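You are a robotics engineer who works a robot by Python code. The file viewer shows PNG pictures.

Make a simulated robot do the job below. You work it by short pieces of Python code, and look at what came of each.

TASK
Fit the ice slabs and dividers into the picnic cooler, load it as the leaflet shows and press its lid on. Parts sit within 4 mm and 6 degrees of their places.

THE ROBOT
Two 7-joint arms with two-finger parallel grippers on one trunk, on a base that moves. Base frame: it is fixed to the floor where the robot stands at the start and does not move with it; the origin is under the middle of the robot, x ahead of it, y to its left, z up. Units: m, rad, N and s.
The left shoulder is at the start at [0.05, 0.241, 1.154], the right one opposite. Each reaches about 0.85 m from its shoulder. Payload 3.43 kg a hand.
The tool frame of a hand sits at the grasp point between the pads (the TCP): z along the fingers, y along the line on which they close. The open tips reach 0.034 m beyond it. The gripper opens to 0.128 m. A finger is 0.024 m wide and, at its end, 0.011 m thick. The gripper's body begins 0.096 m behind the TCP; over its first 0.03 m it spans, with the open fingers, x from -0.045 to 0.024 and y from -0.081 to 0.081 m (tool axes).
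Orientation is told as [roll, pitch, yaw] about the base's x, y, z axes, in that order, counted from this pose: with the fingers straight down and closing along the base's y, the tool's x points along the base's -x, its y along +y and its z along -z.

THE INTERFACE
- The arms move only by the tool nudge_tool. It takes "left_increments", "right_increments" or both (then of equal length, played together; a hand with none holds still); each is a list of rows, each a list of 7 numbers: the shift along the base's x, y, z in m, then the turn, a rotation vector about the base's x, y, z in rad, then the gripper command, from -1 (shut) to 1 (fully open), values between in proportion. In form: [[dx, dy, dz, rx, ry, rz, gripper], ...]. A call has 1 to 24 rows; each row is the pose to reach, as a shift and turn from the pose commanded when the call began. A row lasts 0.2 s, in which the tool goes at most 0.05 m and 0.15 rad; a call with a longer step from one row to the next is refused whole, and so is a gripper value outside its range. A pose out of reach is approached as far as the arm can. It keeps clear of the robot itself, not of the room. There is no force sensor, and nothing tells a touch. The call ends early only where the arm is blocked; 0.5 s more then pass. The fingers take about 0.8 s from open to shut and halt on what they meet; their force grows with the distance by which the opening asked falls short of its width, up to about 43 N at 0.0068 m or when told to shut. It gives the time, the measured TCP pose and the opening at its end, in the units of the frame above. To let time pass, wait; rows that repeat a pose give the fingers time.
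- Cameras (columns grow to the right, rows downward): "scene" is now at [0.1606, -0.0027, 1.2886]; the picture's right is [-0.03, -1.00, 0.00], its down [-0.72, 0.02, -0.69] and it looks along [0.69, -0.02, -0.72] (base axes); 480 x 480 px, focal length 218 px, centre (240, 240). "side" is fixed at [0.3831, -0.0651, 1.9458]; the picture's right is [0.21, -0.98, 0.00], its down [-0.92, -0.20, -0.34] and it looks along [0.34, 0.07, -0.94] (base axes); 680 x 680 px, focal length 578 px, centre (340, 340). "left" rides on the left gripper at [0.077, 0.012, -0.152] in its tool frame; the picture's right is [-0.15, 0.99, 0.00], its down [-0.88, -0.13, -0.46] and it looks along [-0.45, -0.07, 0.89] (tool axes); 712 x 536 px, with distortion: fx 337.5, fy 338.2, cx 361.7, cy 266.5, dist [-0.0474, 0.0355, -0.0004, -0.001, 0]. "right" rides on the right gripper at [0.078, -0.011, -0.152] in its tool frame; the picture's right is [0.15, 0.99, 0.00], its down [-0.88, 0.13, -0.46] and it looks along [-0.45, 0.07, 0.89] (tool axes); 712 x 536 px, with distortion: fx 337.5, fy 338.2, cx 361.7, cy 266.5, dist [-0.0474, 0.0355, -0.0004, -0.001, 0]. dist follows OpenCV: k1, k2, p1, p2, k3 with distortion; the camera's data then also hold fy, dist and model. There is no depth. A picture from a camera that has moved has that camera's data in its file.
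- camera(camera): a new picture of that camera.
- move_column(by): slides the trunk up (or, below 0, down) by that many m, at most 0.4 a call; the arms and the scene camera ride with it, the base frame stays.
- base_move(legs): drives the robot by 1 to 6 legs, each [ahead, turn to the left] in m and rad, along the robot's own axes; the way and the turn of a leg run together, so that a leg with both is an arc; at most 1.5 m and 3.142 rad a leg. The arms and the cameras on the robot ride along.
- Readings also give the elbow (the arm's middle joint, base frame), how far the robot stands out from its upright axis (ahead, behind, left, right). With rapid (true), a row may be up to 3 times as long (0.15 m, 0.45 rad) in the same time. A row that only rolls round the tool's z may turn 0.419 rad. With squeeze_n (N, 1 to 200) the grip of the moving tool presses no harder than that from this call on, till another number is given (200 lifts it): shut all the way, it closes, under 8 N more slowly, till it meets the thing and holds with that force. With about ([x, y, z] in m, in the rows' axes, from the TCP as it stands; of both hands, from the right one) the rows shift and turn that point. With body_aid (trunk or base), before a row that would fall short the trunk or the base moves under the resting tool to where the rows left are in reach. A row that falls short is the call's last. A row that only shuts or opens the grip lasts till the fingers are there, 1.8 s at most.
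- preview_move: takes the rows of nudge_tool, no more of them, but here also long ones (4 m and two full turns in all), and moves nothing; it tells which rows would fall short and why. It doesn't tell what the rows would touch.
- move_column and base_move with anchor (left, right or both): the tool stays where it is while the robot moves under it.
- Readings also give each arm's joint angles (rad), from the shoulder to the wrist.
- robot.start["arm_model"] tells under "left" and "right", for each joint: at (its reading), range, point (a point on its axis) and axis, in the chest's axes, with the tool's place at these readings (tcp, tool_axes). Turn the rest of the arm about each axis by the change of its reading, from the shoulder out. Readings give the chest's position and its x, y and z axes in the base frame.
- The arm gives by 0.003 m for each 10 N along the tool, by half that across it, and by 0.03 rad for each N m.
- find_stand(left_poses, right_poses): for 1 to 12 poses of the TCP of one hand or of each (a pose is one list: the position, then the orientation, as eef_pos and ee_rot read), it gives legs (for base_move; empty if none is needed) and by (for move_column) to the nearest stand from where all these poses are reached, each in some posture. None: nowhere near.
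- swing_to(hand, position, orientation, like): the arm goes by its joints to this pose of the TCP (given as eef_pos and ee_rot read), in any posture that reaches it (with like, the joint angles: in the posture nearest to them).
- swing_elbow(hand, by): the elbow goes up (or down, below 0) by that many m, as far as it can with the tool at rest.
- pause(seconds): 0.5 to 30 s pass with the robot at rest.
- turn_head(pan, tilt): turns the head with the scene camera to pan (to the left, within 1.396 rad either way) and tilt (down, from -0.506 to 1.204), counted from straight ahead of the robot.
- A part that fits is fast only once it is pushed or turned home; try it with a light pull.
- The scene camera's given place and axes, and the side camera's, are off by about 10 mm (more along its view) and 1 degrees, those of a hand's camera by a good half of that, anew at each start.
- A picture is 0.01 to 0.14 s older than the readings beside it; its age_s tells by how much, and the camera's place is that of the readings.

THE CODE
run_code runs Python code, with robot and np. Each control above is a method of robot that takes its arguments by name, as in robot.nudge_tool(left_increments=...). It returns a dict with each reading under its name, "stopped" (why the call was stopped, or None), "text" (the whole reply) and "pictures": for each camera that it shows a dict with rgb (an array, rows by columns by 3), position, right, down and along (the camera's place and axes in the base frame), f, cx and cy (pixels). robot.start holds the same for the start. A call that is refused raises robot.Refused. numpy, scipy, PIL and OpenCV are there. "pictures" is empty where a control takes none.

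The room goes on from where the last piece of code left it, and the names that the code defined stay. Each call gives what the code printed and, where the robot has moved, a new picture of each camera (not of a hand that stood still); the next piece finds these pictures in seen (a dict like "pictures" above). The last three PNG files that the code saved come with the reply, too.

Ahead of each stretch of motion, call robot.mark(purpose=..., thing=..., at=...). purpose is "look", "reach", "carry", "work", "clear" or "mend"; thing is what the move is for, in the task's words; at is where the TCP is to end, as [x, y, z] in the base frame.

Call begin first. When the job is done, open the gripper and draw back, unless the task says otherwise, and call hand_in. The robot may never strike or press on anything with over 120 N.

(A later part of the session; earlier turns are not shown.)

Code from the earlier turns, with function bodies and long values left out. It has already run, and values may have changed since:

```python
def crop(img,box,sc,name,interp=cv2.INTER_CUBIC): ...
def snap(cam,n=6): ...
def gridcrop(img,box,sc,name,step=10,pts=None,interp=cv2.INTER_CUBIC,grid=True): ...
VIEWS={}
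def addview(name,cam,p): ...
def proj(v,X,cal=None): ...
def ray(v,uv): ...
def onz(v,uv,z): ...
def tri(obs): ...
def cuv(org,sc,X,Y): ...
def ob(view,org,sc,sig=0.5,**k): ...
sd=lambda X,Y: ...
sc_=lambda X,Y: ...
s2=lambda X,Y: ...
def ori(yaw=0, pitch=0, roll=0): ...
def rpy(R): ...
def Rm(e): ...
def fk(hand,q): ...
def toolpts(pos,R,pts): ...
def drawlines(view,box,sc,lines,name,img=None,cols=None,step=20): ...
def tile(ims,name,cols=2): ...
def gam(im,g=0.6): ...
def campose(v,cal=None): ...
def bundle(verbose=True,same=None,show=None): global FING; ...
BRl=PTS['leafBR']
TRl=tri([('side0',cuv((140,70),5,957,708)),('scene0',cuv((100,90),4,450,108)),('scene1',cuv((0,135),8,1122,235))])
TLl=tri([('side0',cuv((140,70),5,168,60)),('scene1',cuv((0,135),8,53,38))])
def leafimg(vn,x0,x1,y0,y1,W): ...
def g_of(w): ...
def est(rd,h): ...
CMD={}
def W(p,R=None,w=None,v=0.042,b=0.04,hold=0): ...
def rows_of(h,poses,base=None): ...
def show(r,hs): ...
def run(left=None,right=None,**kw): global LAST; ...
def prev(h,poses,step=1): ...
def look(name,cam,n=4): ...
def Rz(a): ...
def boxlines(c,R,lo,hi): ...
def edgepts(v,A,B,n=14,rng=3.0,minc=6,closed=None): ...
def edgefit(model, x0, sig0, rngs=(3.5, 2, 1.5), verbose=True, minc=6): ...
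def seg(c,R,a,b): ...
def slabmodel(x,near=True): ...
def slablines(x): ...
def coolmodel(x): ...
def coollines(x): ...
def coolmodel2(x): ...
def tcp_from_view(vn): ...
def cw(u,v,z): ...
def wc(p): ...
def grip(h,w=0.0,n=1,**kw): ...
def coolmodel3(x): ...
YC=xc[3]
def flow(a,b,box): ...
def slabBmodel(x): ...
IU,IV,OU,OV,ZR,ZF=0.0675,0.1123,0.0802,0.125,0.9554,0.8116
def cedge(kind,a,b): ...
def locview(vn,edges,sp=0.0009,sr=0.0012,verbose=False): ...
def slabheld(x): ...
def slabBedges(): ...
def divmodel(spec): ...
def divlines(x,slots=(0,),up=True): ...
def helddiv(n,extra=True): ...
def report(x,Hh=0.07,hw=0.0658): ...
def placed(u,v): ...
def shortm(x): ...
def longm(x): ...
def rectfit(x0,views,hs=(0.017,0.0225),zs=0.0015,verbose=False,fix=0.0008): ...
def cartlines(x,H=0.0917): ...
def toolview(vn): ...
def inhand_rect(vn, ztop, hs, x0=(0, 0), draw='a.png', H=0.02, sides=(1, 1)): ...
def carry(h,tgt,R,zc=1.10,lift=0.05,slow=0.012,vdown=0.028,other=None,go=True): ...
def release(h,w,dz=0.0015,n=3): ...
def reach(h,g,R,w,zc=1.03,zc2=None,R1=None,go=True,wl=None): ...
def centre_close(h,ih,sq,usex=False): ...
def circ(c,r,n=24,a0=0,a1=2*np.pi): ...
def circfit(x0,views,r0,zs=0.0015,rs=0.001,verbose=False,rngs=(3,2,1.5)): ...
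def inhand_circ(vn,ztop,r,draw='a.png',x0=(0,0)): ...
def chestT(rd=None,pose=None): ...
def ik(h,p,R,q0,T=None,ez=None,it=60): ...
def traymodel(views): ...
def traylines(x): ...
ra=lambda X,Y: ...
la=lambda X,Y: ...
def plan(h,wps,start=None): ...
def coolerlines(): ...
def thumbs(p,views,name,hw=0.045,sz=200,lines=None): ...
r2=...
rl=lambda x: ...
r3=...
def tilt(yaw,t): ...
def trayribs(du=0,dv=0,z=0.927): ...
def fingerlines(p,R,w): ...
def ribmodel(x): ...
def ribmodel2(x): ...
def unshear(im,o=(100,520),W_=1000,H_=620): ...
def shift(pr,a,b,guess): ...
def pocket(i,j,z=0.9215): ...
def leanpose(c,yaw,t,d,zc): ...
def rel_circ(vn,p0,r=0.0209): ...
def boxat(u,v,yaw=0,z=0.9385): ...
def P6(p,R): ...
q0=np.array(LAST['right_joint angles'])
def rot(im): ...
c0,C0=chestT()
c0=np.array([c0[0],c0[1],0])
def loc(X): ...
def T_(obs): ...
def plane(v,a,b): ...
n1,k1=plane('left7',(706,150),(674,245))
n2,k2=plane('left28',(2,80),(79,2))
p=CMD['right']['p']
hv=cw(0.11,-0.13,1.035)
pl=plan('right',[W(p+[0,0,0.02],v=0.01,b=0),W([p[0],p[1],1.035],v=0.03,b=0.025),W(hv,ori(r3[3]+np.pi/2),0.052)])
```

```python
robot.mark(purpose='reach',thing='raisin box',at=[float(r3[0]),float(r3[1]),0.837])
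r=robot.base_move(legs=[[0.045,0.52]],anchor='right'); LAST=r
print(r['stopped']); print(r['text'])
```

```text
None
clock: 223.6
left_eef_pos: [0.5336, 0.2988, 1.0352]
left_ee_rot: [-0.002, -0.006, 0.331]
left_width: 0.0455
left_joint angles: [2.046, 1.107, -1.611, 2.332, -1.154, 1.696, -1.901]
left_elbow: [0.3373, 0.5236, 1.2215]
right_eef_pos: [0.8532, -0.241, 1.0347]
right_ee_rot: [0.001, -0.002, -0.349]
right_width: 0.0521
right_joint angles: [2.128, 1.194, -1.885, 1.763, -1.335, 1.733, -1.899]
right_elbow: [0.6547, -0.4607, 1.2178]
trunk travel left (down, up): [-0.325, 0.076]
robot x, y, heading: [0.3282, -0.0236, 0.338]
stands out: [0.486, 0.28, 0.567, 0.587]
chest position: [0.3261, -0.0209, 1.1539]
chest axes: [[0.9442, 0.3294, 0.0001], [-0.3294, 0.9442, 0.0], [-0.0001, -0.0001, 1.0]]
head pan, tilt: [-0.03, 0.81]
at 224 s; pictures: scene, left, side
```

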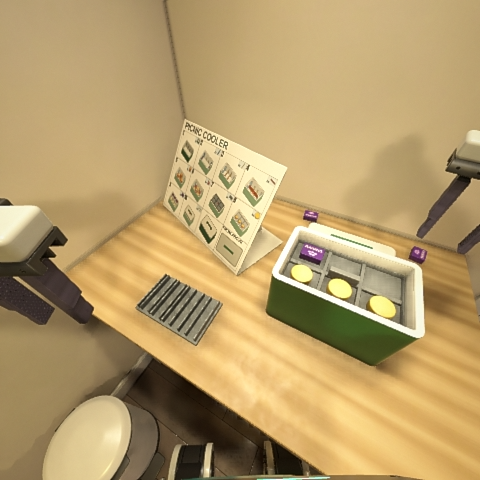

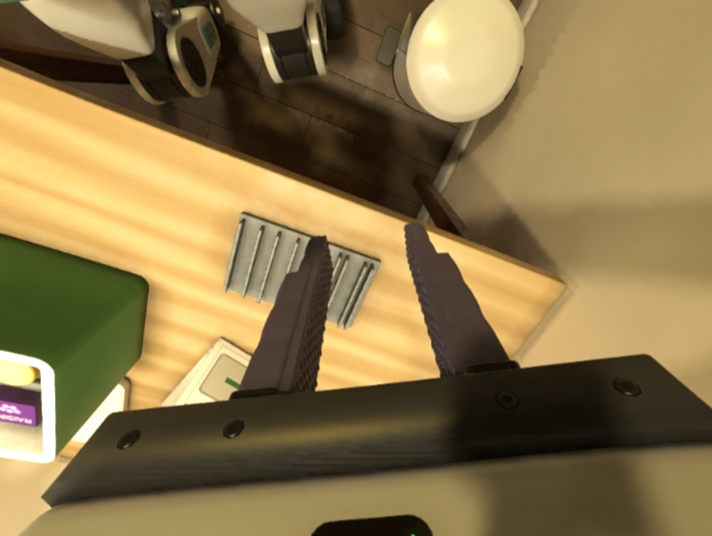

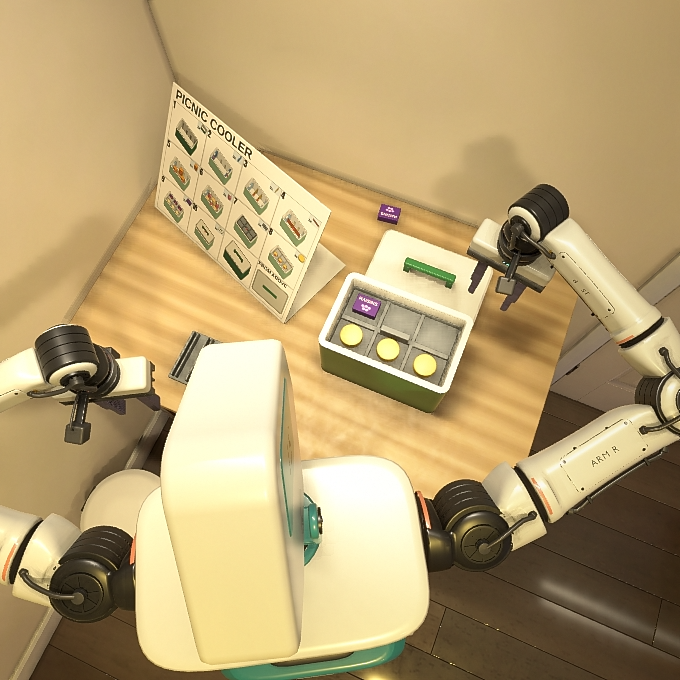

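```python
CMD['left']=dict(CMD['left'],p=np.array(LAST['left_eef_pos']),R=Rm(LAST['left_ee_rot']))
look('right70','right');look('scene70','scene');look('side70','side')
E69=[('oR',-0.01,0.06),('iR',-0.01,0.05),('oB',-0.11,-0.085)]
def extra(vn):
    E=[]
    for x in (r2,):
        c=np.array(x[:3]); R=Rz(x[3]); a,b=0.0168,0.0226
        for s in (-1,1): E+= [seg(c,R,[s*a,-b*.75,0],[s*a,b*.75,0]),seg(c,R,[-a*.75,s*b,0],[a*.75,s*b,0])]
    return E
for vn in ('right69','right70'):
    locview(vn,E69+extra(vn)+[(cw(-0.0008+0.0043,-0.1,0.9265),cw(-0.0008+0.0043,-0.045,0.9265)),(cw(0.01,0.0003-0.038,0.9265),cw(0.058,0.0003-0.038,0.9265))],sp=0.003,verbose=True); print(tcp_from_view(vn))
locview('scene70',[('oF',-0.1,0.1),('iF',-0.1,0.1),('oL',-0.06,0.06),('oR',-0.06,0.06),('bF',-0.1,0.1)],sp=0.003,sr=0.003,verbose=True)
print(est(LAST,'right')[2], CMD['right']['p'])
drawlines('right70',(280,0,712,360),3,coolerlines()+trayribs(-0.0008,0.0003,0.9265)+rl(r2)+rl(r3),'a.png')
drawlines('scene70',(250,200,450,380),5.5,coolerlines()+trayribs(-0.0008,0.0003,0.9265)+rl(r2)+rl(r3),'b.png')
```

```text
x [-0.0004  0.0018  0.0001  0.0002  0.0001  0.0002] 
sd [0.2 0.2 0.5 1.1 1.  0.9] 
res [('right69', 14, -0.0), ('right69', 12, 1.2), ('right69', 14, -0.1), ('right69', 14, 0.0), ('right69', 13, -0.0), ('right69', 10, -0.2), ('right69', 14, 0.0), ('right69', 14, 0.1), ('right69', 13, -0.4)]
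right69 d [-0.4  1.8  0.1  0.2  0.1  0.2]
(array([ 0.8553, -0.243 ,  1.0361]), array([-0.0022,  0.0013, -0.3524]), array([ 0.8548, -0.2412,  1.0362]))
x [-0.0009  0.0009 -0.0009 -0.0003  0.0004 -0.0006] 
sd [0.2 0.2 0.5 1.1 1.  0.9] 
res [('right70', 14, -0.1), ('right70', 9, 1.1), ('right70', 14, -0.0), ('right70', 14, 0.1), ('right70', 13, 0.2), ('right70', 11, -0.1), ('right70', 14, 0.1), ('right70', 14, -0.0), ('right70', 13, -0.3)]
right70 d [-0.9  0.9 -0.9 -0.3  0.4 -0.6]
(array([ 0.8544, -0.243 ,  1.0364]), array([ 0.0027, -0.0013, -0.3494]), array([ 0.8535, -0.2421,  1.0355]))
x [ 0.0003 -0.0006 -0.0011 -0.      0.0003 -0.    ] 
sd [1.2 1.3 1.3 2.7 2.5 2.6] 
res [('scene70', 14, -0.0), ('scene70', 14, 0.0), ('scene70', 14, 0.1), ('scene70', 14, -0.1), ('scene70', 14, -0.0)]
scene70 d [ 0.3 -0.6 -1.1 -0.   0.3 -0. ]
[ 0.8549 -0.2416  1.0362] [ 0.857  -0.2419  1.035 ]
at 224 s; pictures: a.png, b.png
```

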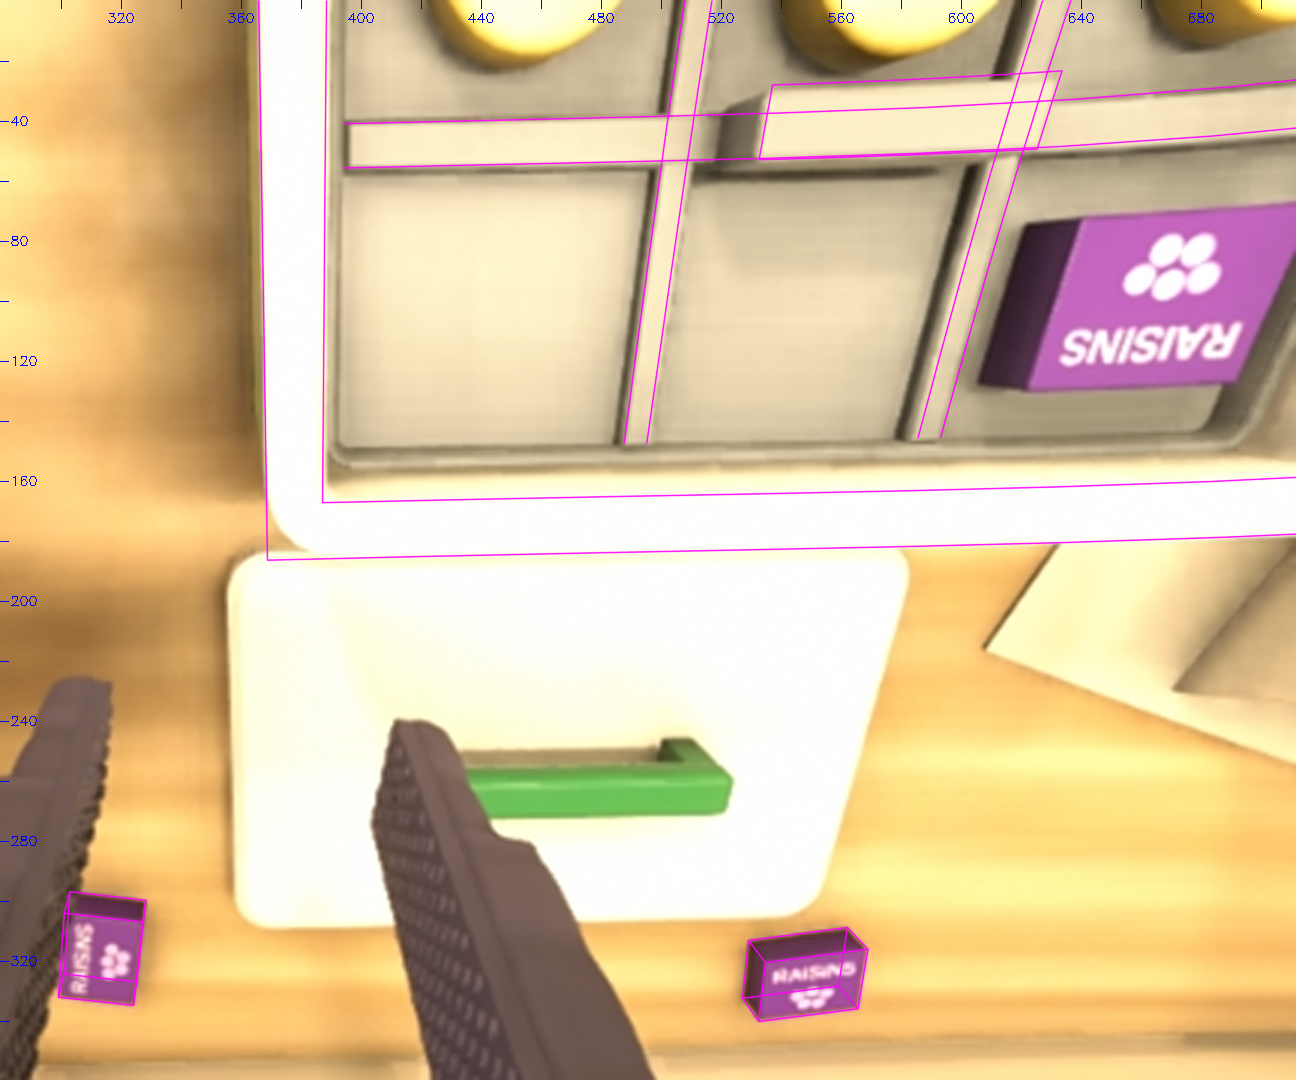

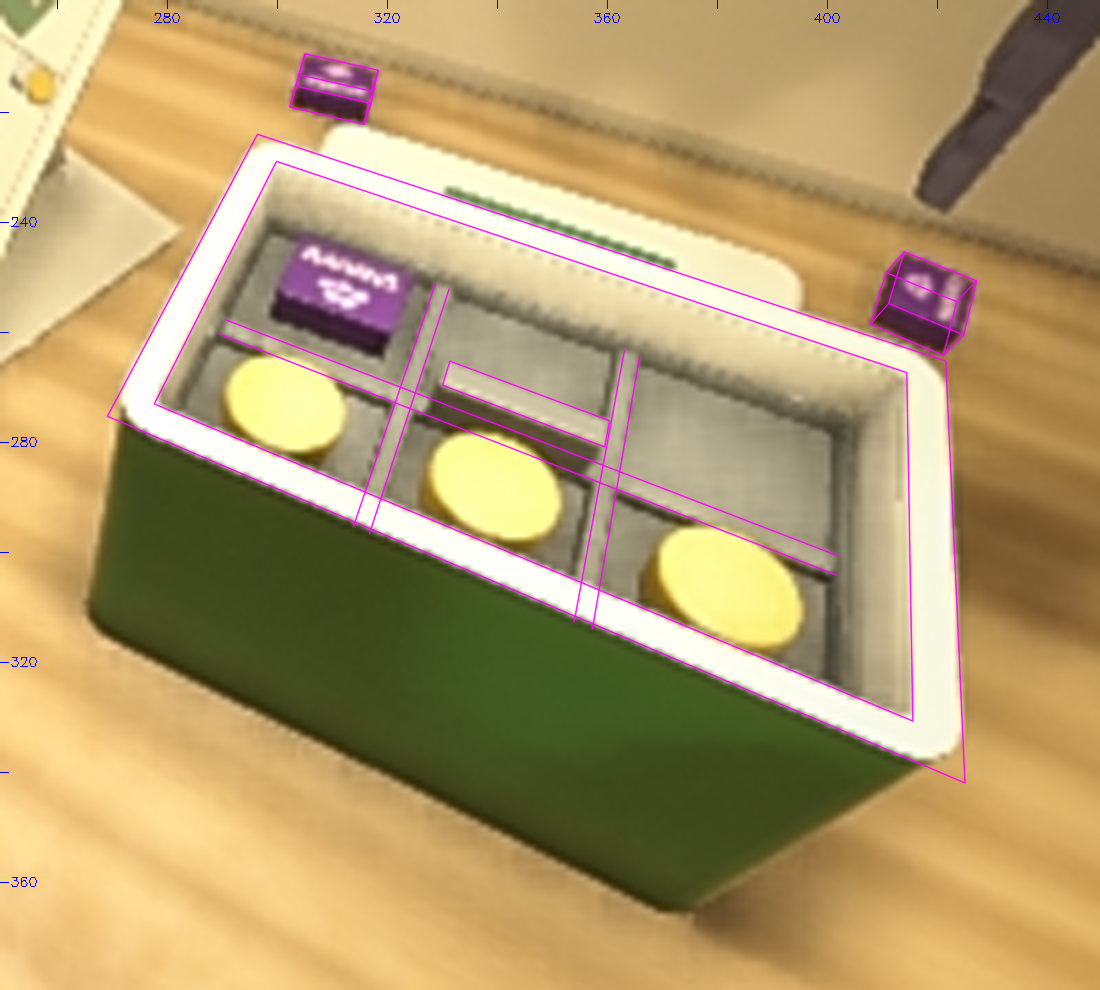

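```python
CMD['right']['p']=np.array([0.8548,-0.2419,1.0355])
TB=0.15; Y3=r3[3]+np.pi/2
g3b,R3b=leanpose(r3,Y3,TB,0.0105,0.8026)
pl=plan('right',[W([g3b[0]-0.008,g3b[1]+0.003,0.92],R3b,b=0.06,v=0.04),W(g3b+[0,0,0.022],v=0.028,b=0),W(g3b+[0,0,0.003],v=0.01)])
prev('right',pl); print(g3b, np.round([q['p'] for q in pl],3))
robot.mark(purpose='reach',thing='raisin box',at=[float(a) for a in g3b])
run(right=pl)
look('right71','right');look('side71','side')
def rel_rect(vn,x0,hs=(0.0168,0.0226),zs=0.0003):
    def model(x):
        c=np.array(x[:3]); R=Rz(x[3]); a,b=hs; E=[]
        for s in (-1,1):
            E.append((vn,)+seg(c,R,[s*a,-b*.7,0],[s*a,b*.7,0])); E.append((vn,)+seg(c,R,[-a*.7,s*b,0],[a*.7,s*b,0]))
        return E
    x=edgefit(model,x0[:4],[.002,.002,zs,.02],rngs=(4,2.5,1.5),verbose=False,minc=3)
    tp,rp,_=tcp_from_view(vn); Rv=Rm(rp)
    return x,Rv.T@(x[:3]-tp),tp,Rv
x,ih,tp,Rv=rel_rect('right71',r3); print(np.round(x,4),np.round(ih*1000,1),tp,'corner',tp+Rv@[0.0116,0,0.034],'want',R3b.T@(r3[:3]-g3b))
drawlines('right71',(260,160,480,340),5,rl([*x,0.0168,0.0226])+fingerlines(tp,Rv,0.052),'a.png')
```

```text
11 rows: every row is in reach
[ 1.0157 -0.34    0.838 ] [[ 0.869 -0.251  1.024]
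 [ 0.896 -0.268  1.004]
 [ 0.923 -0.284  0.984]
 [ 0.95  -0.301  0.964]
 [ 0.976 -0.317  0.943]
 [ 0.999 -0.331  0.919]
 [ 1.01  -0.338  0.897]
 [ 1.014 -0.339  0.871]
 [ 1.016 -0.34   0.854]
 [ 1.016 -0.34   0.845]
 [ 1.016 -0.34   0.841]]
["right joints allow a turn about the tool's z of: [5.411, -0.524]"]
right t 226.1 pos [1.0154, -0.3412, 0.8405] err mm [-0.3 -1.2 -0.5] rot err [0.002 0.002 0.002] w 0.0521 q [1.651, 1.009, -1.998, 1.075, -1.459, 1.168, -2.396] elbow [0.7043, -0.4142, 1.1574] chest z 1.151
[ 1.0208 -0.3425  0.8163 -1.9238] [-2.3  0.8 25.3] [ 1.015  -0.3412  0.8411] corner [ 1.0088 -0.339   0.8058] want [-0.0008 -0.      0.022 ]
at 226 s; pictures: scene, right, side, a.png
```

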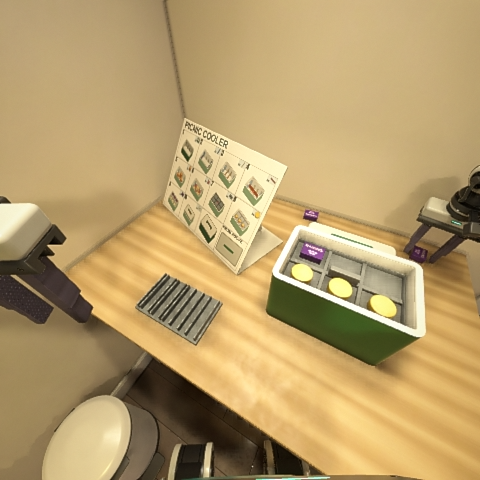

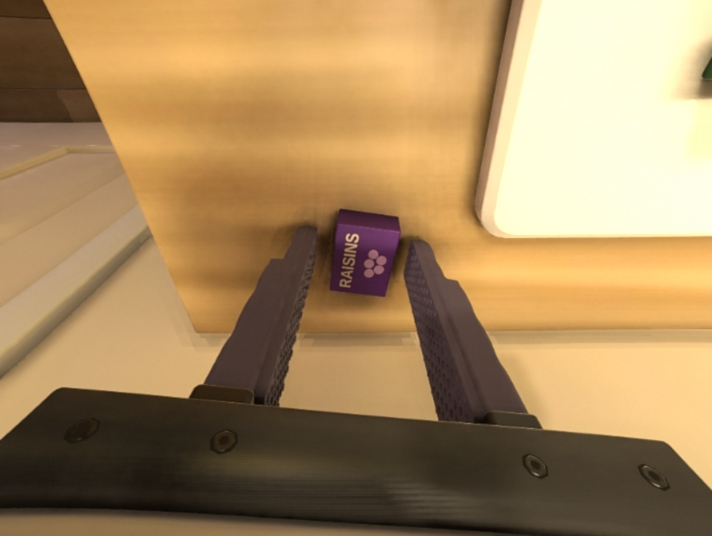

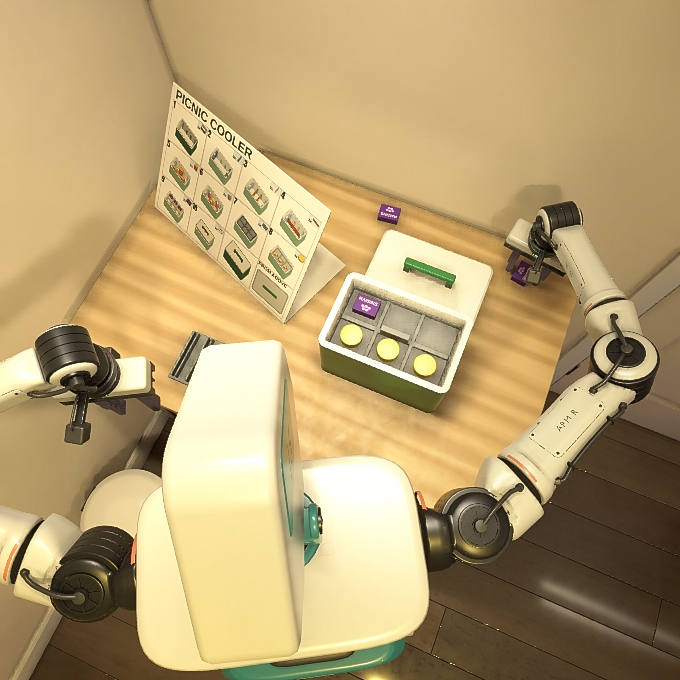

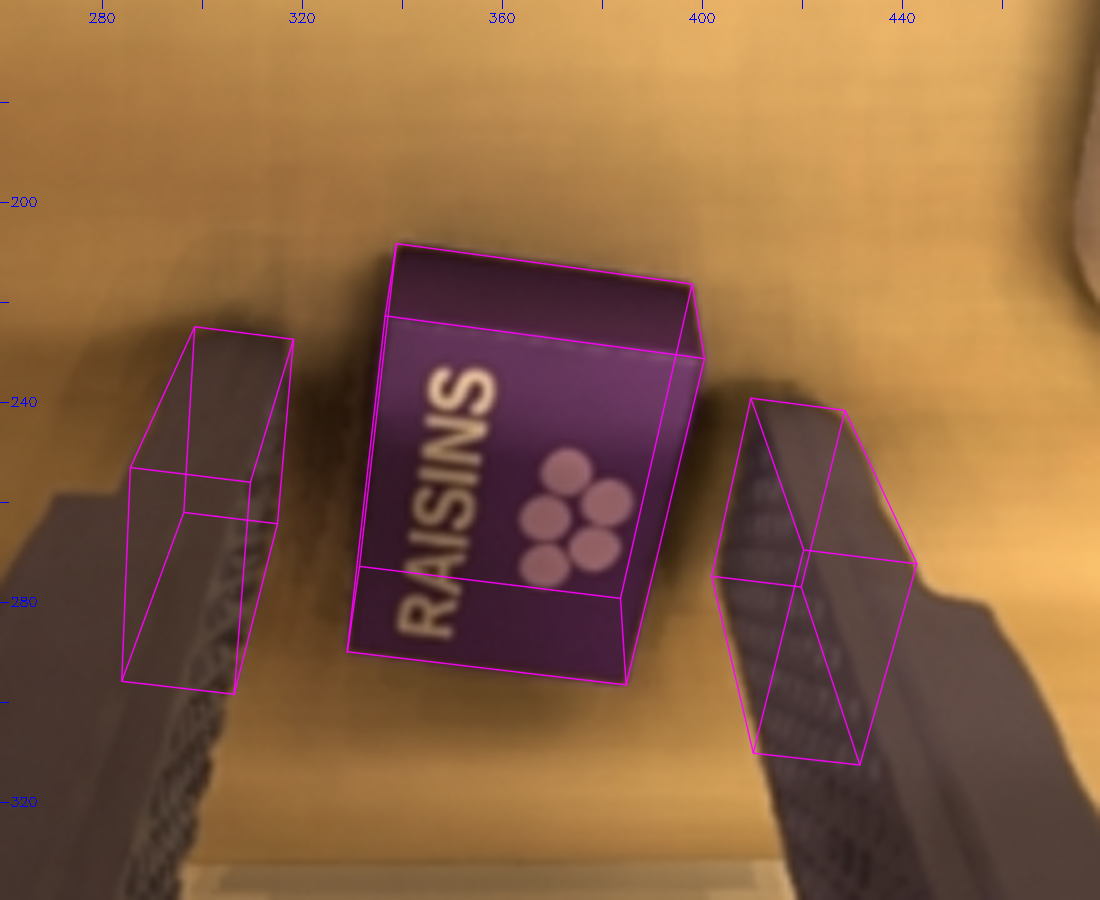

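```python
q=dict(CMD['right']); q['p']=q['p']+q['R']@(ih-R3b.T@(r3[:3]-g3b))
run(right=[q,dict(q,w=0.0)],squeeze_n=22)
look('right72','right')
x,ih3b,tp,Rv=rel_rect('right72',x); print(np.round(x,4),np.round(ih3b*1000,1),'corner',tp+Rv@[0.0116,0,0.034])
assert 0.031<LAST['right_width']<0.035
ih3b[1]=0
Rp=tilt(YC-np.pi/2,TB)
tb=cw(0.0316,-0.0716,0.9383)-Rp@ih3b
p=CMD['right']['p']
pl=plan('right',[W(p+[-0.002,0,0.012],v=0.007,b=0),W(p+[-0.045,0.012,0.09],v=0.028,b=0.03),W(cw(0.14,-0.15,1.035),tilt(Y3-0.7,TB),v=0.032,b=0.04),W([tb[0],tb[1],1.035],Rp,v=0.03,b=0.025),W(tb+[0,0,0.02],v=0.022,b=0),W(tb+[0,0,0.0085],v=0.008)])
prev('right',pl); print(np.round([list(wc(q['p']))+[rpy(q['R'])[2]] for q in pl],3))
robot.mark(purpose='carry',thing='raisin box',at=[float(a) for a in tb])
run(right=pl)
look('right73','right');look('scene73','scene')
tile([gridcrop(gam(VIEWS[k]['rgb'],0.7),(280,190,440,320),4,None) for k in ('right72','right73')],'b.png')
tp,rp,_=tcp_from_view('right73'); Rv=Rm(rp)
drawlines('right73',(60,0,620,420),2.4,trayribs(-0.0008,0.0003,0.9265)+coolerlines()+fingerlines(tp,Rv,0.0336),'a.png')
```

```text
["right joints allow a turn about the tool's z of: [5.411, -0.524]"]
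right t 227.6 pos [1.0194, -0.3407, 0.84] err mm [ 1.5 -0.7  2.1] rot err [0.003 0.001 0.002] w 0.033 q [1.639, 0.998, -1.995, 1.051, -1.452, 1.162, -2.409] elbow [0.7059, -0.4108, 1.1563] chest z 1.151
[ 1.0219 -0.3423  0.8164 -1.9183] [-0.5  0.2 22.9] corner [ 1.0121 -0.3389  0.8037]
20 rows: every row is in reach
[[ 0.286 -0.197  0.842 -0.351]
 [ 0.285 -0.197  0.848 -0.351]
 [ 0.274 -0.196  0.868 -0.351]
 [ 0.261 -0.195  0.892 -0.351]
 [ 0.247 -0.193  0.915 -0.351]
 [ 0.23  -0.188  0.938 -0.419]
 [ 0.211 -0.18   0.959 -0.557]
 [ 0.191 -0.172  0.981 -0.696]
 [ 0.171 -0.163  1.002 -0.834]
 [ 0.151 -0.154  1.021 -0.972]
 [ 0.13  -0.141  1.031 -1.111]
 [ 0.11  -0.127  1.035 -1.249]
 [ 0.088 -0.111  1.035 -1.388]
 [ 0.067 -0.095  1.035 -1.526]
 [ 0.046 -0.079  1.035 -1.665]
 [ 0.033 -0.069  1.023 -1.758]
 [ 0.032 -0.068  1.002 -1.758]
 [ 0.032 -0.068  0.981 -1.758]
 [ 0.032 -0.068  0.973 -1.758]
 [ 0.032 -0.068  0.969 -1.758]]
["right joints allow a turn about the tool's z of: [3.142, -2.793]"]
right t 232.1 pos [0.7909, -0.1667, 0.9694] err mm [-0.6 -0.6 -0. ] rot err [0.003 0.    0.008] w 0.033 q [2.018, 0.997, -1.953, 1.998, -1.368, 1.621, -0.11] elbow [0.6935, -0.418, 1.228] chest z 1.1549
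at 232 s; pictures: scene, right, side, b.png, a.png
```

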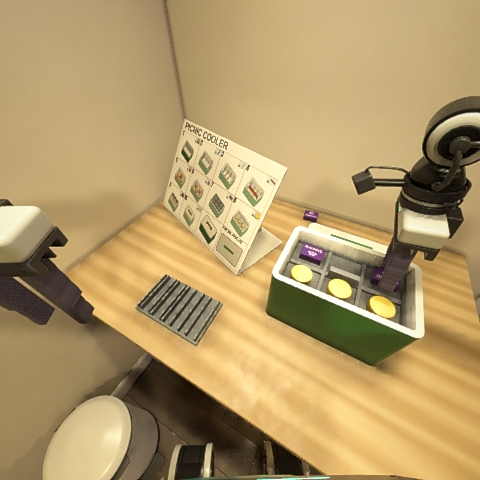

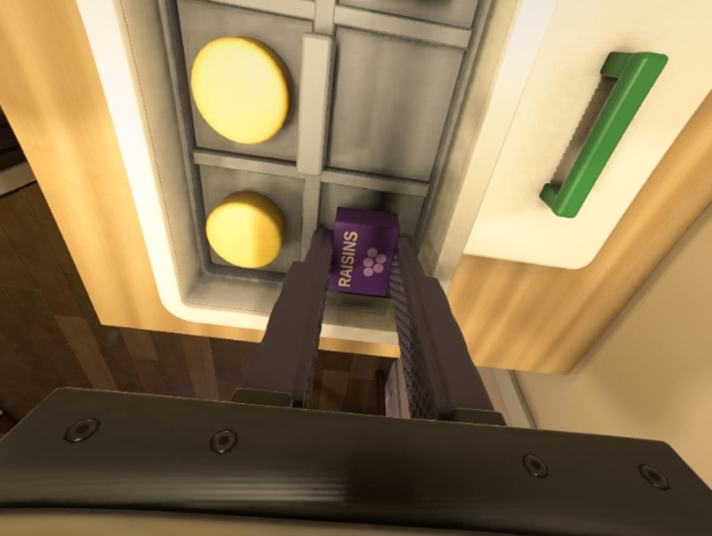

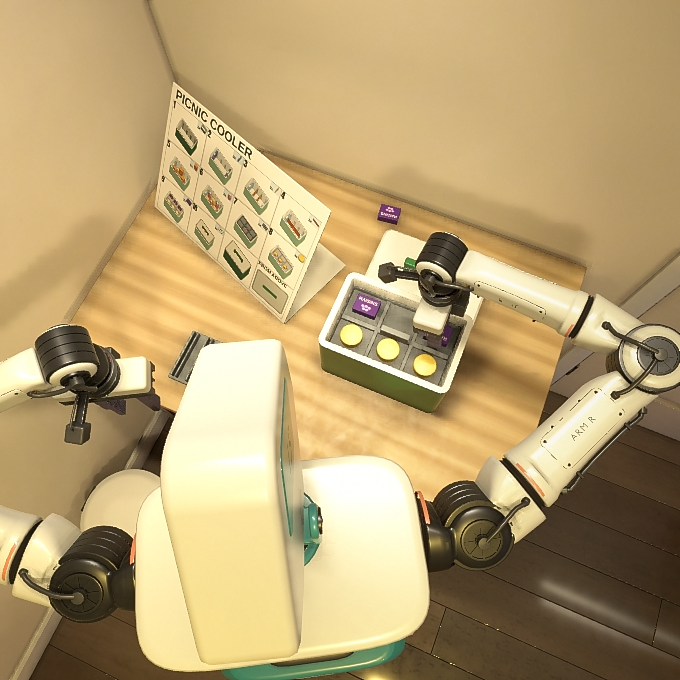

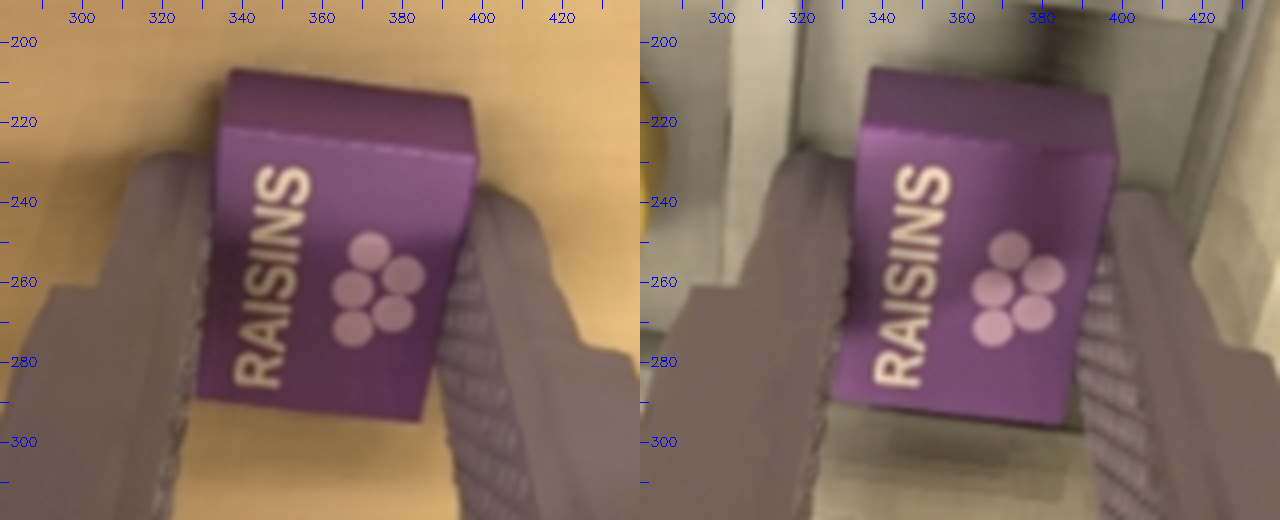

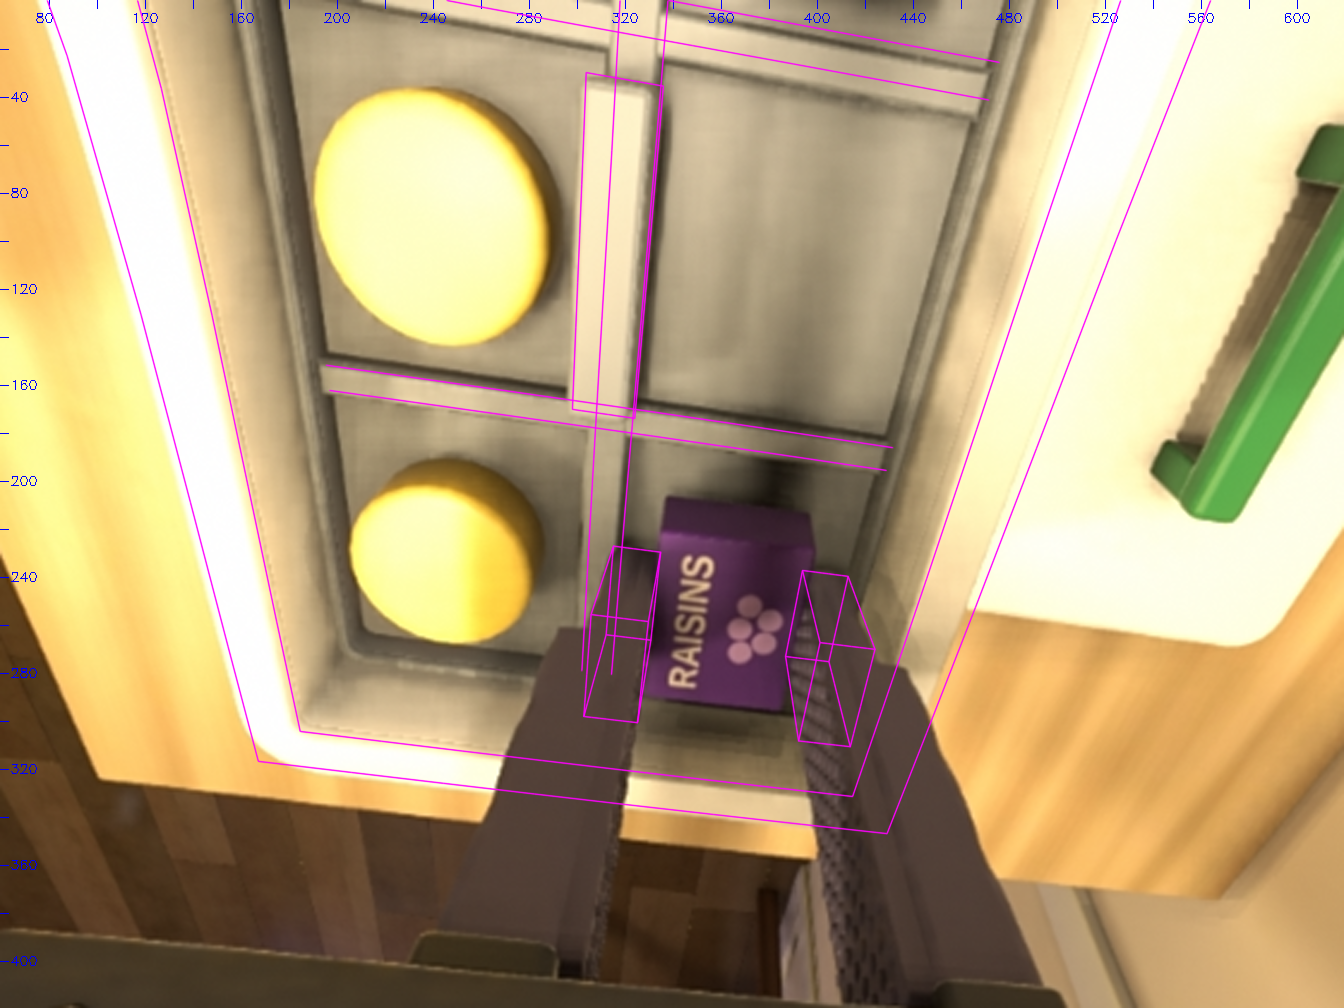

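```python
locview('right73',[('oF',-0.1,0.0),('iF',-0.1,0.0),('oR',-0.06,-0.02),('oR',0.01,0.04),('oB',-0.1,-0.075)],sp=0.0015,verbose=True)
tp=tcp_from_view('right73')[2]; Rv=Rm(tcp_from_view('right73')[1]); print(wc(tp),'box',wc(tp+Rv@ih3b),'corner',wc(tp+Rv@[0.0116,0,0.034]),rpy(Rv)[2]-YC+np.pi/2)
for j in (0,-1):
    c=circfit(cw(-0.0335,j*0.072,0.9385),['right73'],0.0209,zs=0.0005); print(j,np.round(wc(c[:3]),4),round(c[3],4))
drawlines('right73',(140,100,500,360),3.6,trayribs(-0.0013,0.0003,0.9265)+coolerlines()+[[cw(0.0607,-0.107,0.9295),cw(0.0607,0,0.9295)]],'a.png')
```

```text
x [-0.0006  0.0011 -0.0006  0.     -0.0001 -0.0001] 
sd [0.7 0.9 0.9 1.2 1.2 1.2] 
res [('right73', 0, None), ('right73', 14, -0.0), ('right73', 13, -0.2), ('right73', 13, 0.1), ('right73', 0, None)]
right73 d [-0.6  1.1 -0.6  0.  -0.1 -0.1]
[ 0.0289 -0.0687  0.9682] box [ 0.0289 -0.0725  0.9455] corner [ 0.0288 -0.0622  0.9328] 0.007184252440467498
0 [-0.0352  0.0009  0.9385] 0.0209
-1 [-0.0355 -0.0718  0.9385] 0.0208
at 232 s; pictures: a.png
```

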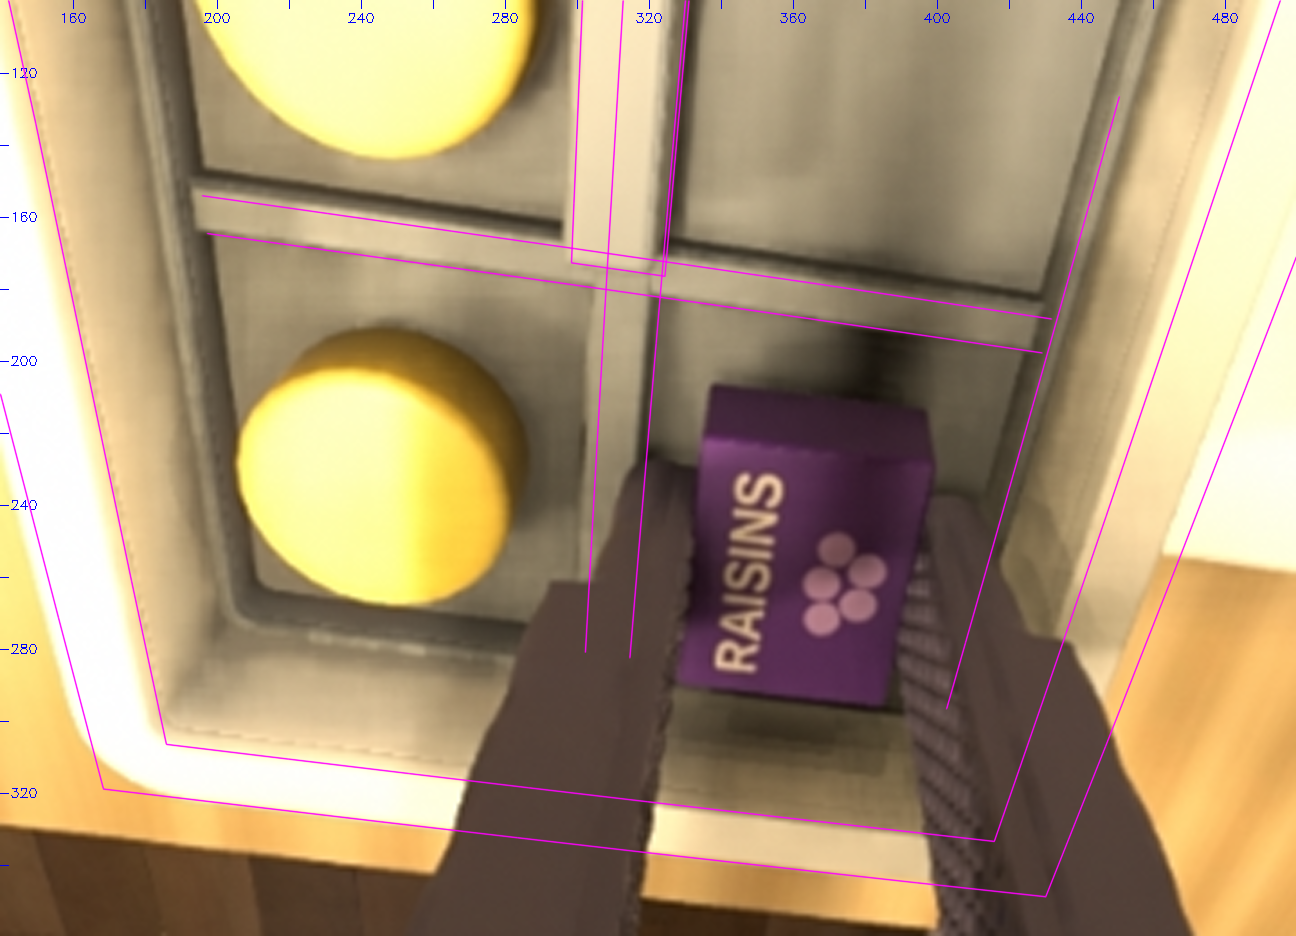

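```python
p=CMD['right']['p']+Rz(YC)@np.array([0.0013,0.0006,0])
run(right=[dict(CMD['right'],p=p+[0,0,dz]) for dz in (-0.003,-0.0058)])
robot.mark(purpose='clear',thing='raisin box',at=[float(a) for a in pocket(1,-1,1.035)])
release('right',0.0374,dz=0,n=3)
look('right74','right');look('scene74','scene')
locview('right74',[('oF',-0.1,0.0),('iF',-0.1,0.0),('oR',-0.06,-0.02),('oR',0.01,0.04),('oB',-0.1,-0.085)],sp=0.0015,verbose=True)
tp=tcp_from_view('right74')[2]; print(wc(tp))
drawlines('right74',(140,100,500,360),3.6,trayribs(-0.0013,0.0003,0.9265)+coolerlines()+boxat(0.0325,-0.0718),'a.png')
```

```text
["right joints allow a turn about the tool's z of: [3.142, -2.793]"]
right t 232.8 pos [0.7918, -0.1687, 0.9642] err mm [-1.1 -2.9  0.6] rot err [0.001 0.001 0.008] w 0.033 q [2.007, 0.997, -1.957, 2.0, -1.379, 1.613, -0.108] elbow [0.695, -0.4135, 1.2243] chest z 1.1549
["right joints allow a turn about the tool's z of: [3.142, -2.793]"]
right t 234.0 pos [0.7917, -0.1687, 0.9642] err mm [-1.2 -2.9  0.6] rot err [ 0.002  0.001 -0.   ] w 0.0371 q [2.007, 0.997, -1.957, 1.998, -1.377, 1.613, -0.101] elbow [0.695, -0.4135, 1.2243] chest z 1.1549
x [ 0.0009 -0.0002 -0.0003 -0.0001  0.     -0.0001] 
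sd [0.8 1.5 1.1 1.2 1.2 1.2] 
res [('right74', 14, -0.1), ('right74', 14, 0.0), ('right74', 0, None), ('right74', 0, None), ('right74', 0, None)]
right74 d [ 0.9 -0.2 -0.3 -0.1  0.  -0.1]
[ 0.0325 -0.0701  0.9646]
at 234 s; pictures: scene, right, side, a.png
```

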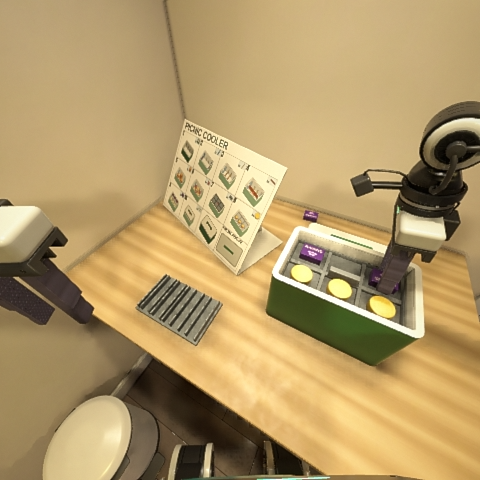

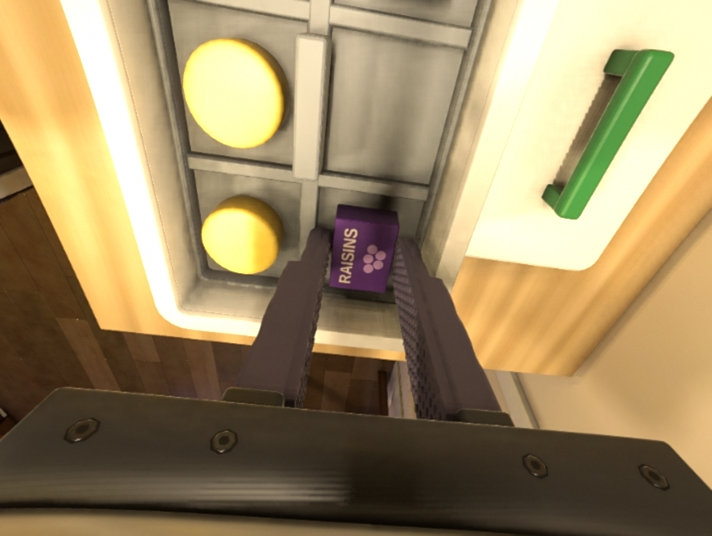

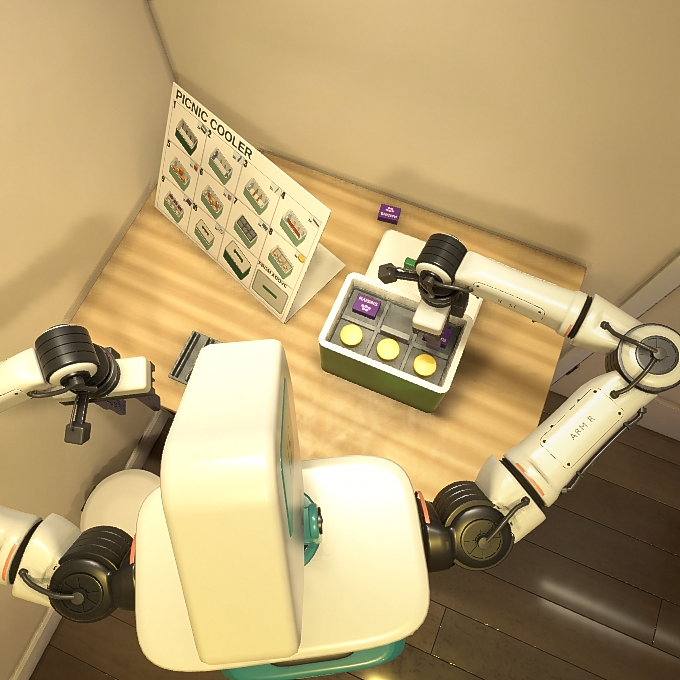

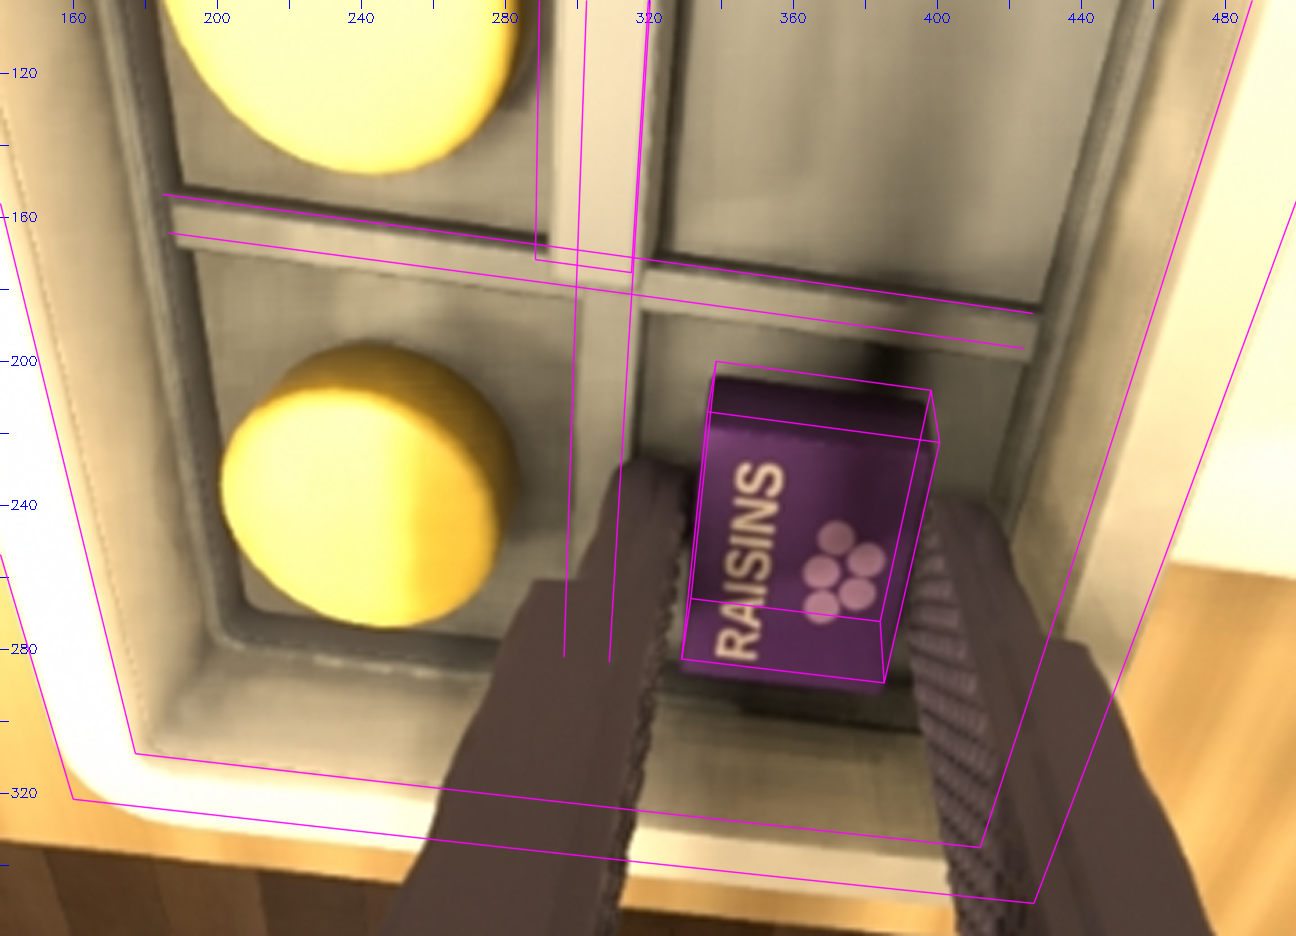

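```python
print('lid back edge',onz('right70',np.array([[380.,309],[535,305]]),0.818))
print('tent',onz('right70',np.array([[608.,216],[711,254]]),0.8), TRl,BRl)
T2=0.42
g2b,R2b=leanpose(r2,r2[3],T2,0.007,0.8018)
p=CMD['right']['p']
pl=plan('right',[W(p+[0,0,0.02],v=0.01,b=0),W([p[0],p[1],1.03],v=0.03,b=0.02),W([0.99,-0.085,1.01],R2b,0.062,b=0.05),W([g2b[0]-0.004,g2b[1],0.90],v=0.035,b=0.035),W(g2b+[0,0,0.022],v=0.025,b=0),W(g2b+[0,0,0.003],v=0.01)])
prev('right',pl); print(g2b)
def handpts(p,R):
    P=[[x,y,z] for x in (-0.045,0.024) for y in (-0.081,0,0.081) for z in (-0.096,-0.13)]+[[x,y,z] for x in (0.055,0.105) for y in (-0.04,0.02) for z in (-0.13,-0.18)]+[[x,y,0.034] for x in (-0.012,0.012) for y in (-0.045,0.045)]+[[0.055*np.cos(a),0.055*np.sin(a),z] for a in np.arange(0,6.3,0.78) for z in (-0.18,-0.236,-0.28)]
    return np.array(P)@R.T+p
tent=np.concatenate([np.linspace(BRl,TRl,20),np.linspace([0.961,0.039,0.8],(BRl+2*TRl)/3,20),np.linspace([0.961,0.039,0.8],[1.07,0.2,0.8],10),np.linspace(TRl,TLl,20)])
def clear(pl):
    for q in pl:
        P=handpts(q['p'],q['R']); U=np.array([wc(a) for a in P])
        dc=np.linalg.norm(np.maximum(np.c_[np.abs(U[:,0])-OU,np.abs(U[:,1])-OV,U[:,2]-ZR],0),axis=1).min()
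        print(np.round(q['p'],3),round(rpy(q['R'])[2],2),'tent',round(np.linalg.norm(P[:,None]-tent,axis=2).min(),3),'wall',round(wc([1.0705,-0.4787,0.8])[0]-U[:,0].max(),3),'cooler',round(dc,3))
clear(pl)
```

```text
lid back edge [[ 1.0212 -0.2517  0.818 ]
 [ 1.0594 -0.0533  0.818 ]]
tent [[0.962  0.0394 0.8   ]
 [1.0427 0.1725 0.8   ]] [0.9269 0.0599 1.0636] [0.8018 0.1376 0.7973]
25 rows: every row is in reach
[ 1.0935 -0.0303  0.8376]
[ 0.793 -0.166  0.969] -1.76 tent 0.143 wall 0.25 cooler 0.0
[ 0.793 -0.166  0.979] -1.76 tent 0.144 wall 0.25 cooler 0.0
[ 0.793 -0.166  0.998] -1.76 tent 0.149 wall 0.25 cooler 0.007
[ 0.798 -0.164  1.025] -1.75 tent 0.156 wall 0.245 cooler 0.034
[ 0.81  -0.159  1.028] -1.62 tent 0.153 wall 0.233 cooler 0.036
[ 0.826 -0.152  1.027] -1.48 tent 0.147 wall 0.219 cooler 0.034
[ 0.842 -0.146  1.025] -1.35 tent 0.143 wall 0.207 cooler 0.032
[ 0.858 -0.139  1.023] -1.21 tent 0.14 wall 0.197 cooler 0.03
[ 0.874 -0.133  1.022] -1.08 tent 0.125 wall 0.188 cooler 0.028
[ 0.89  -0.126  1.02 ] -0.94 tent 0.111 wall 0.181 cooler 0.028
[ 0.905 -0.12   1.019] -0.81 tent 0.1 wall 0.175 cooler 0.038
[ 0.921 -0.113  1.017] -0.67 tent 0.089 wall 0.171 cooler 0.055
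[ 0.937 -0.107  1.015] -0.53 tent 0.081 wall 0.163 cooler 0.074
[ 0.953 -0.1    1.013] -0.39 tent 0.074 wall 0.154 cooler 0.093
[ 0.968 -0.094  1.01 ] -0.25 tent 0.068 wall 0.146 cooler 0.113
[ 0.982 -0.087  1.004] -0.11 tent 0.064 wall 0.131 cooler 0.124
[ 1.005 -0.076  0.991] -0.06 tent 0.056 wall 0.109 cooler 0.111
[ 1.028 -0.064  0.968] -0.06 tent 0.051 wall 0.089 cooler 0.09
[ 1.049 -0.052  0.944] -0.06 tent 0.06 wall 0.07 cooler 0.073
[ 1.071 -0.041  0.921] -0.06 tent 0.067 wall 0.051 cooler 0.066
[ 1.087 -0.032  0.895] -0.06 tent 0.063 wall 0.036 cooler 0.069
[ 1.092 -0.03   0.872] -0.06 tent 0.057 wall 0.032 cooler 0.064
[ 1.094 -0.03   0.855] -0.06 tent 0.056 wall 0.031 cooler 0.056
[ 1.094 -0.03   0.845] -0.06 tent 0.051 wall 0.031 cooler 0.054
[ 1.094 -0.03   0.841] -0.06 tent 0.049 wall 0.031 cooler 0.053
at 234 s; pictures: scene, side
```

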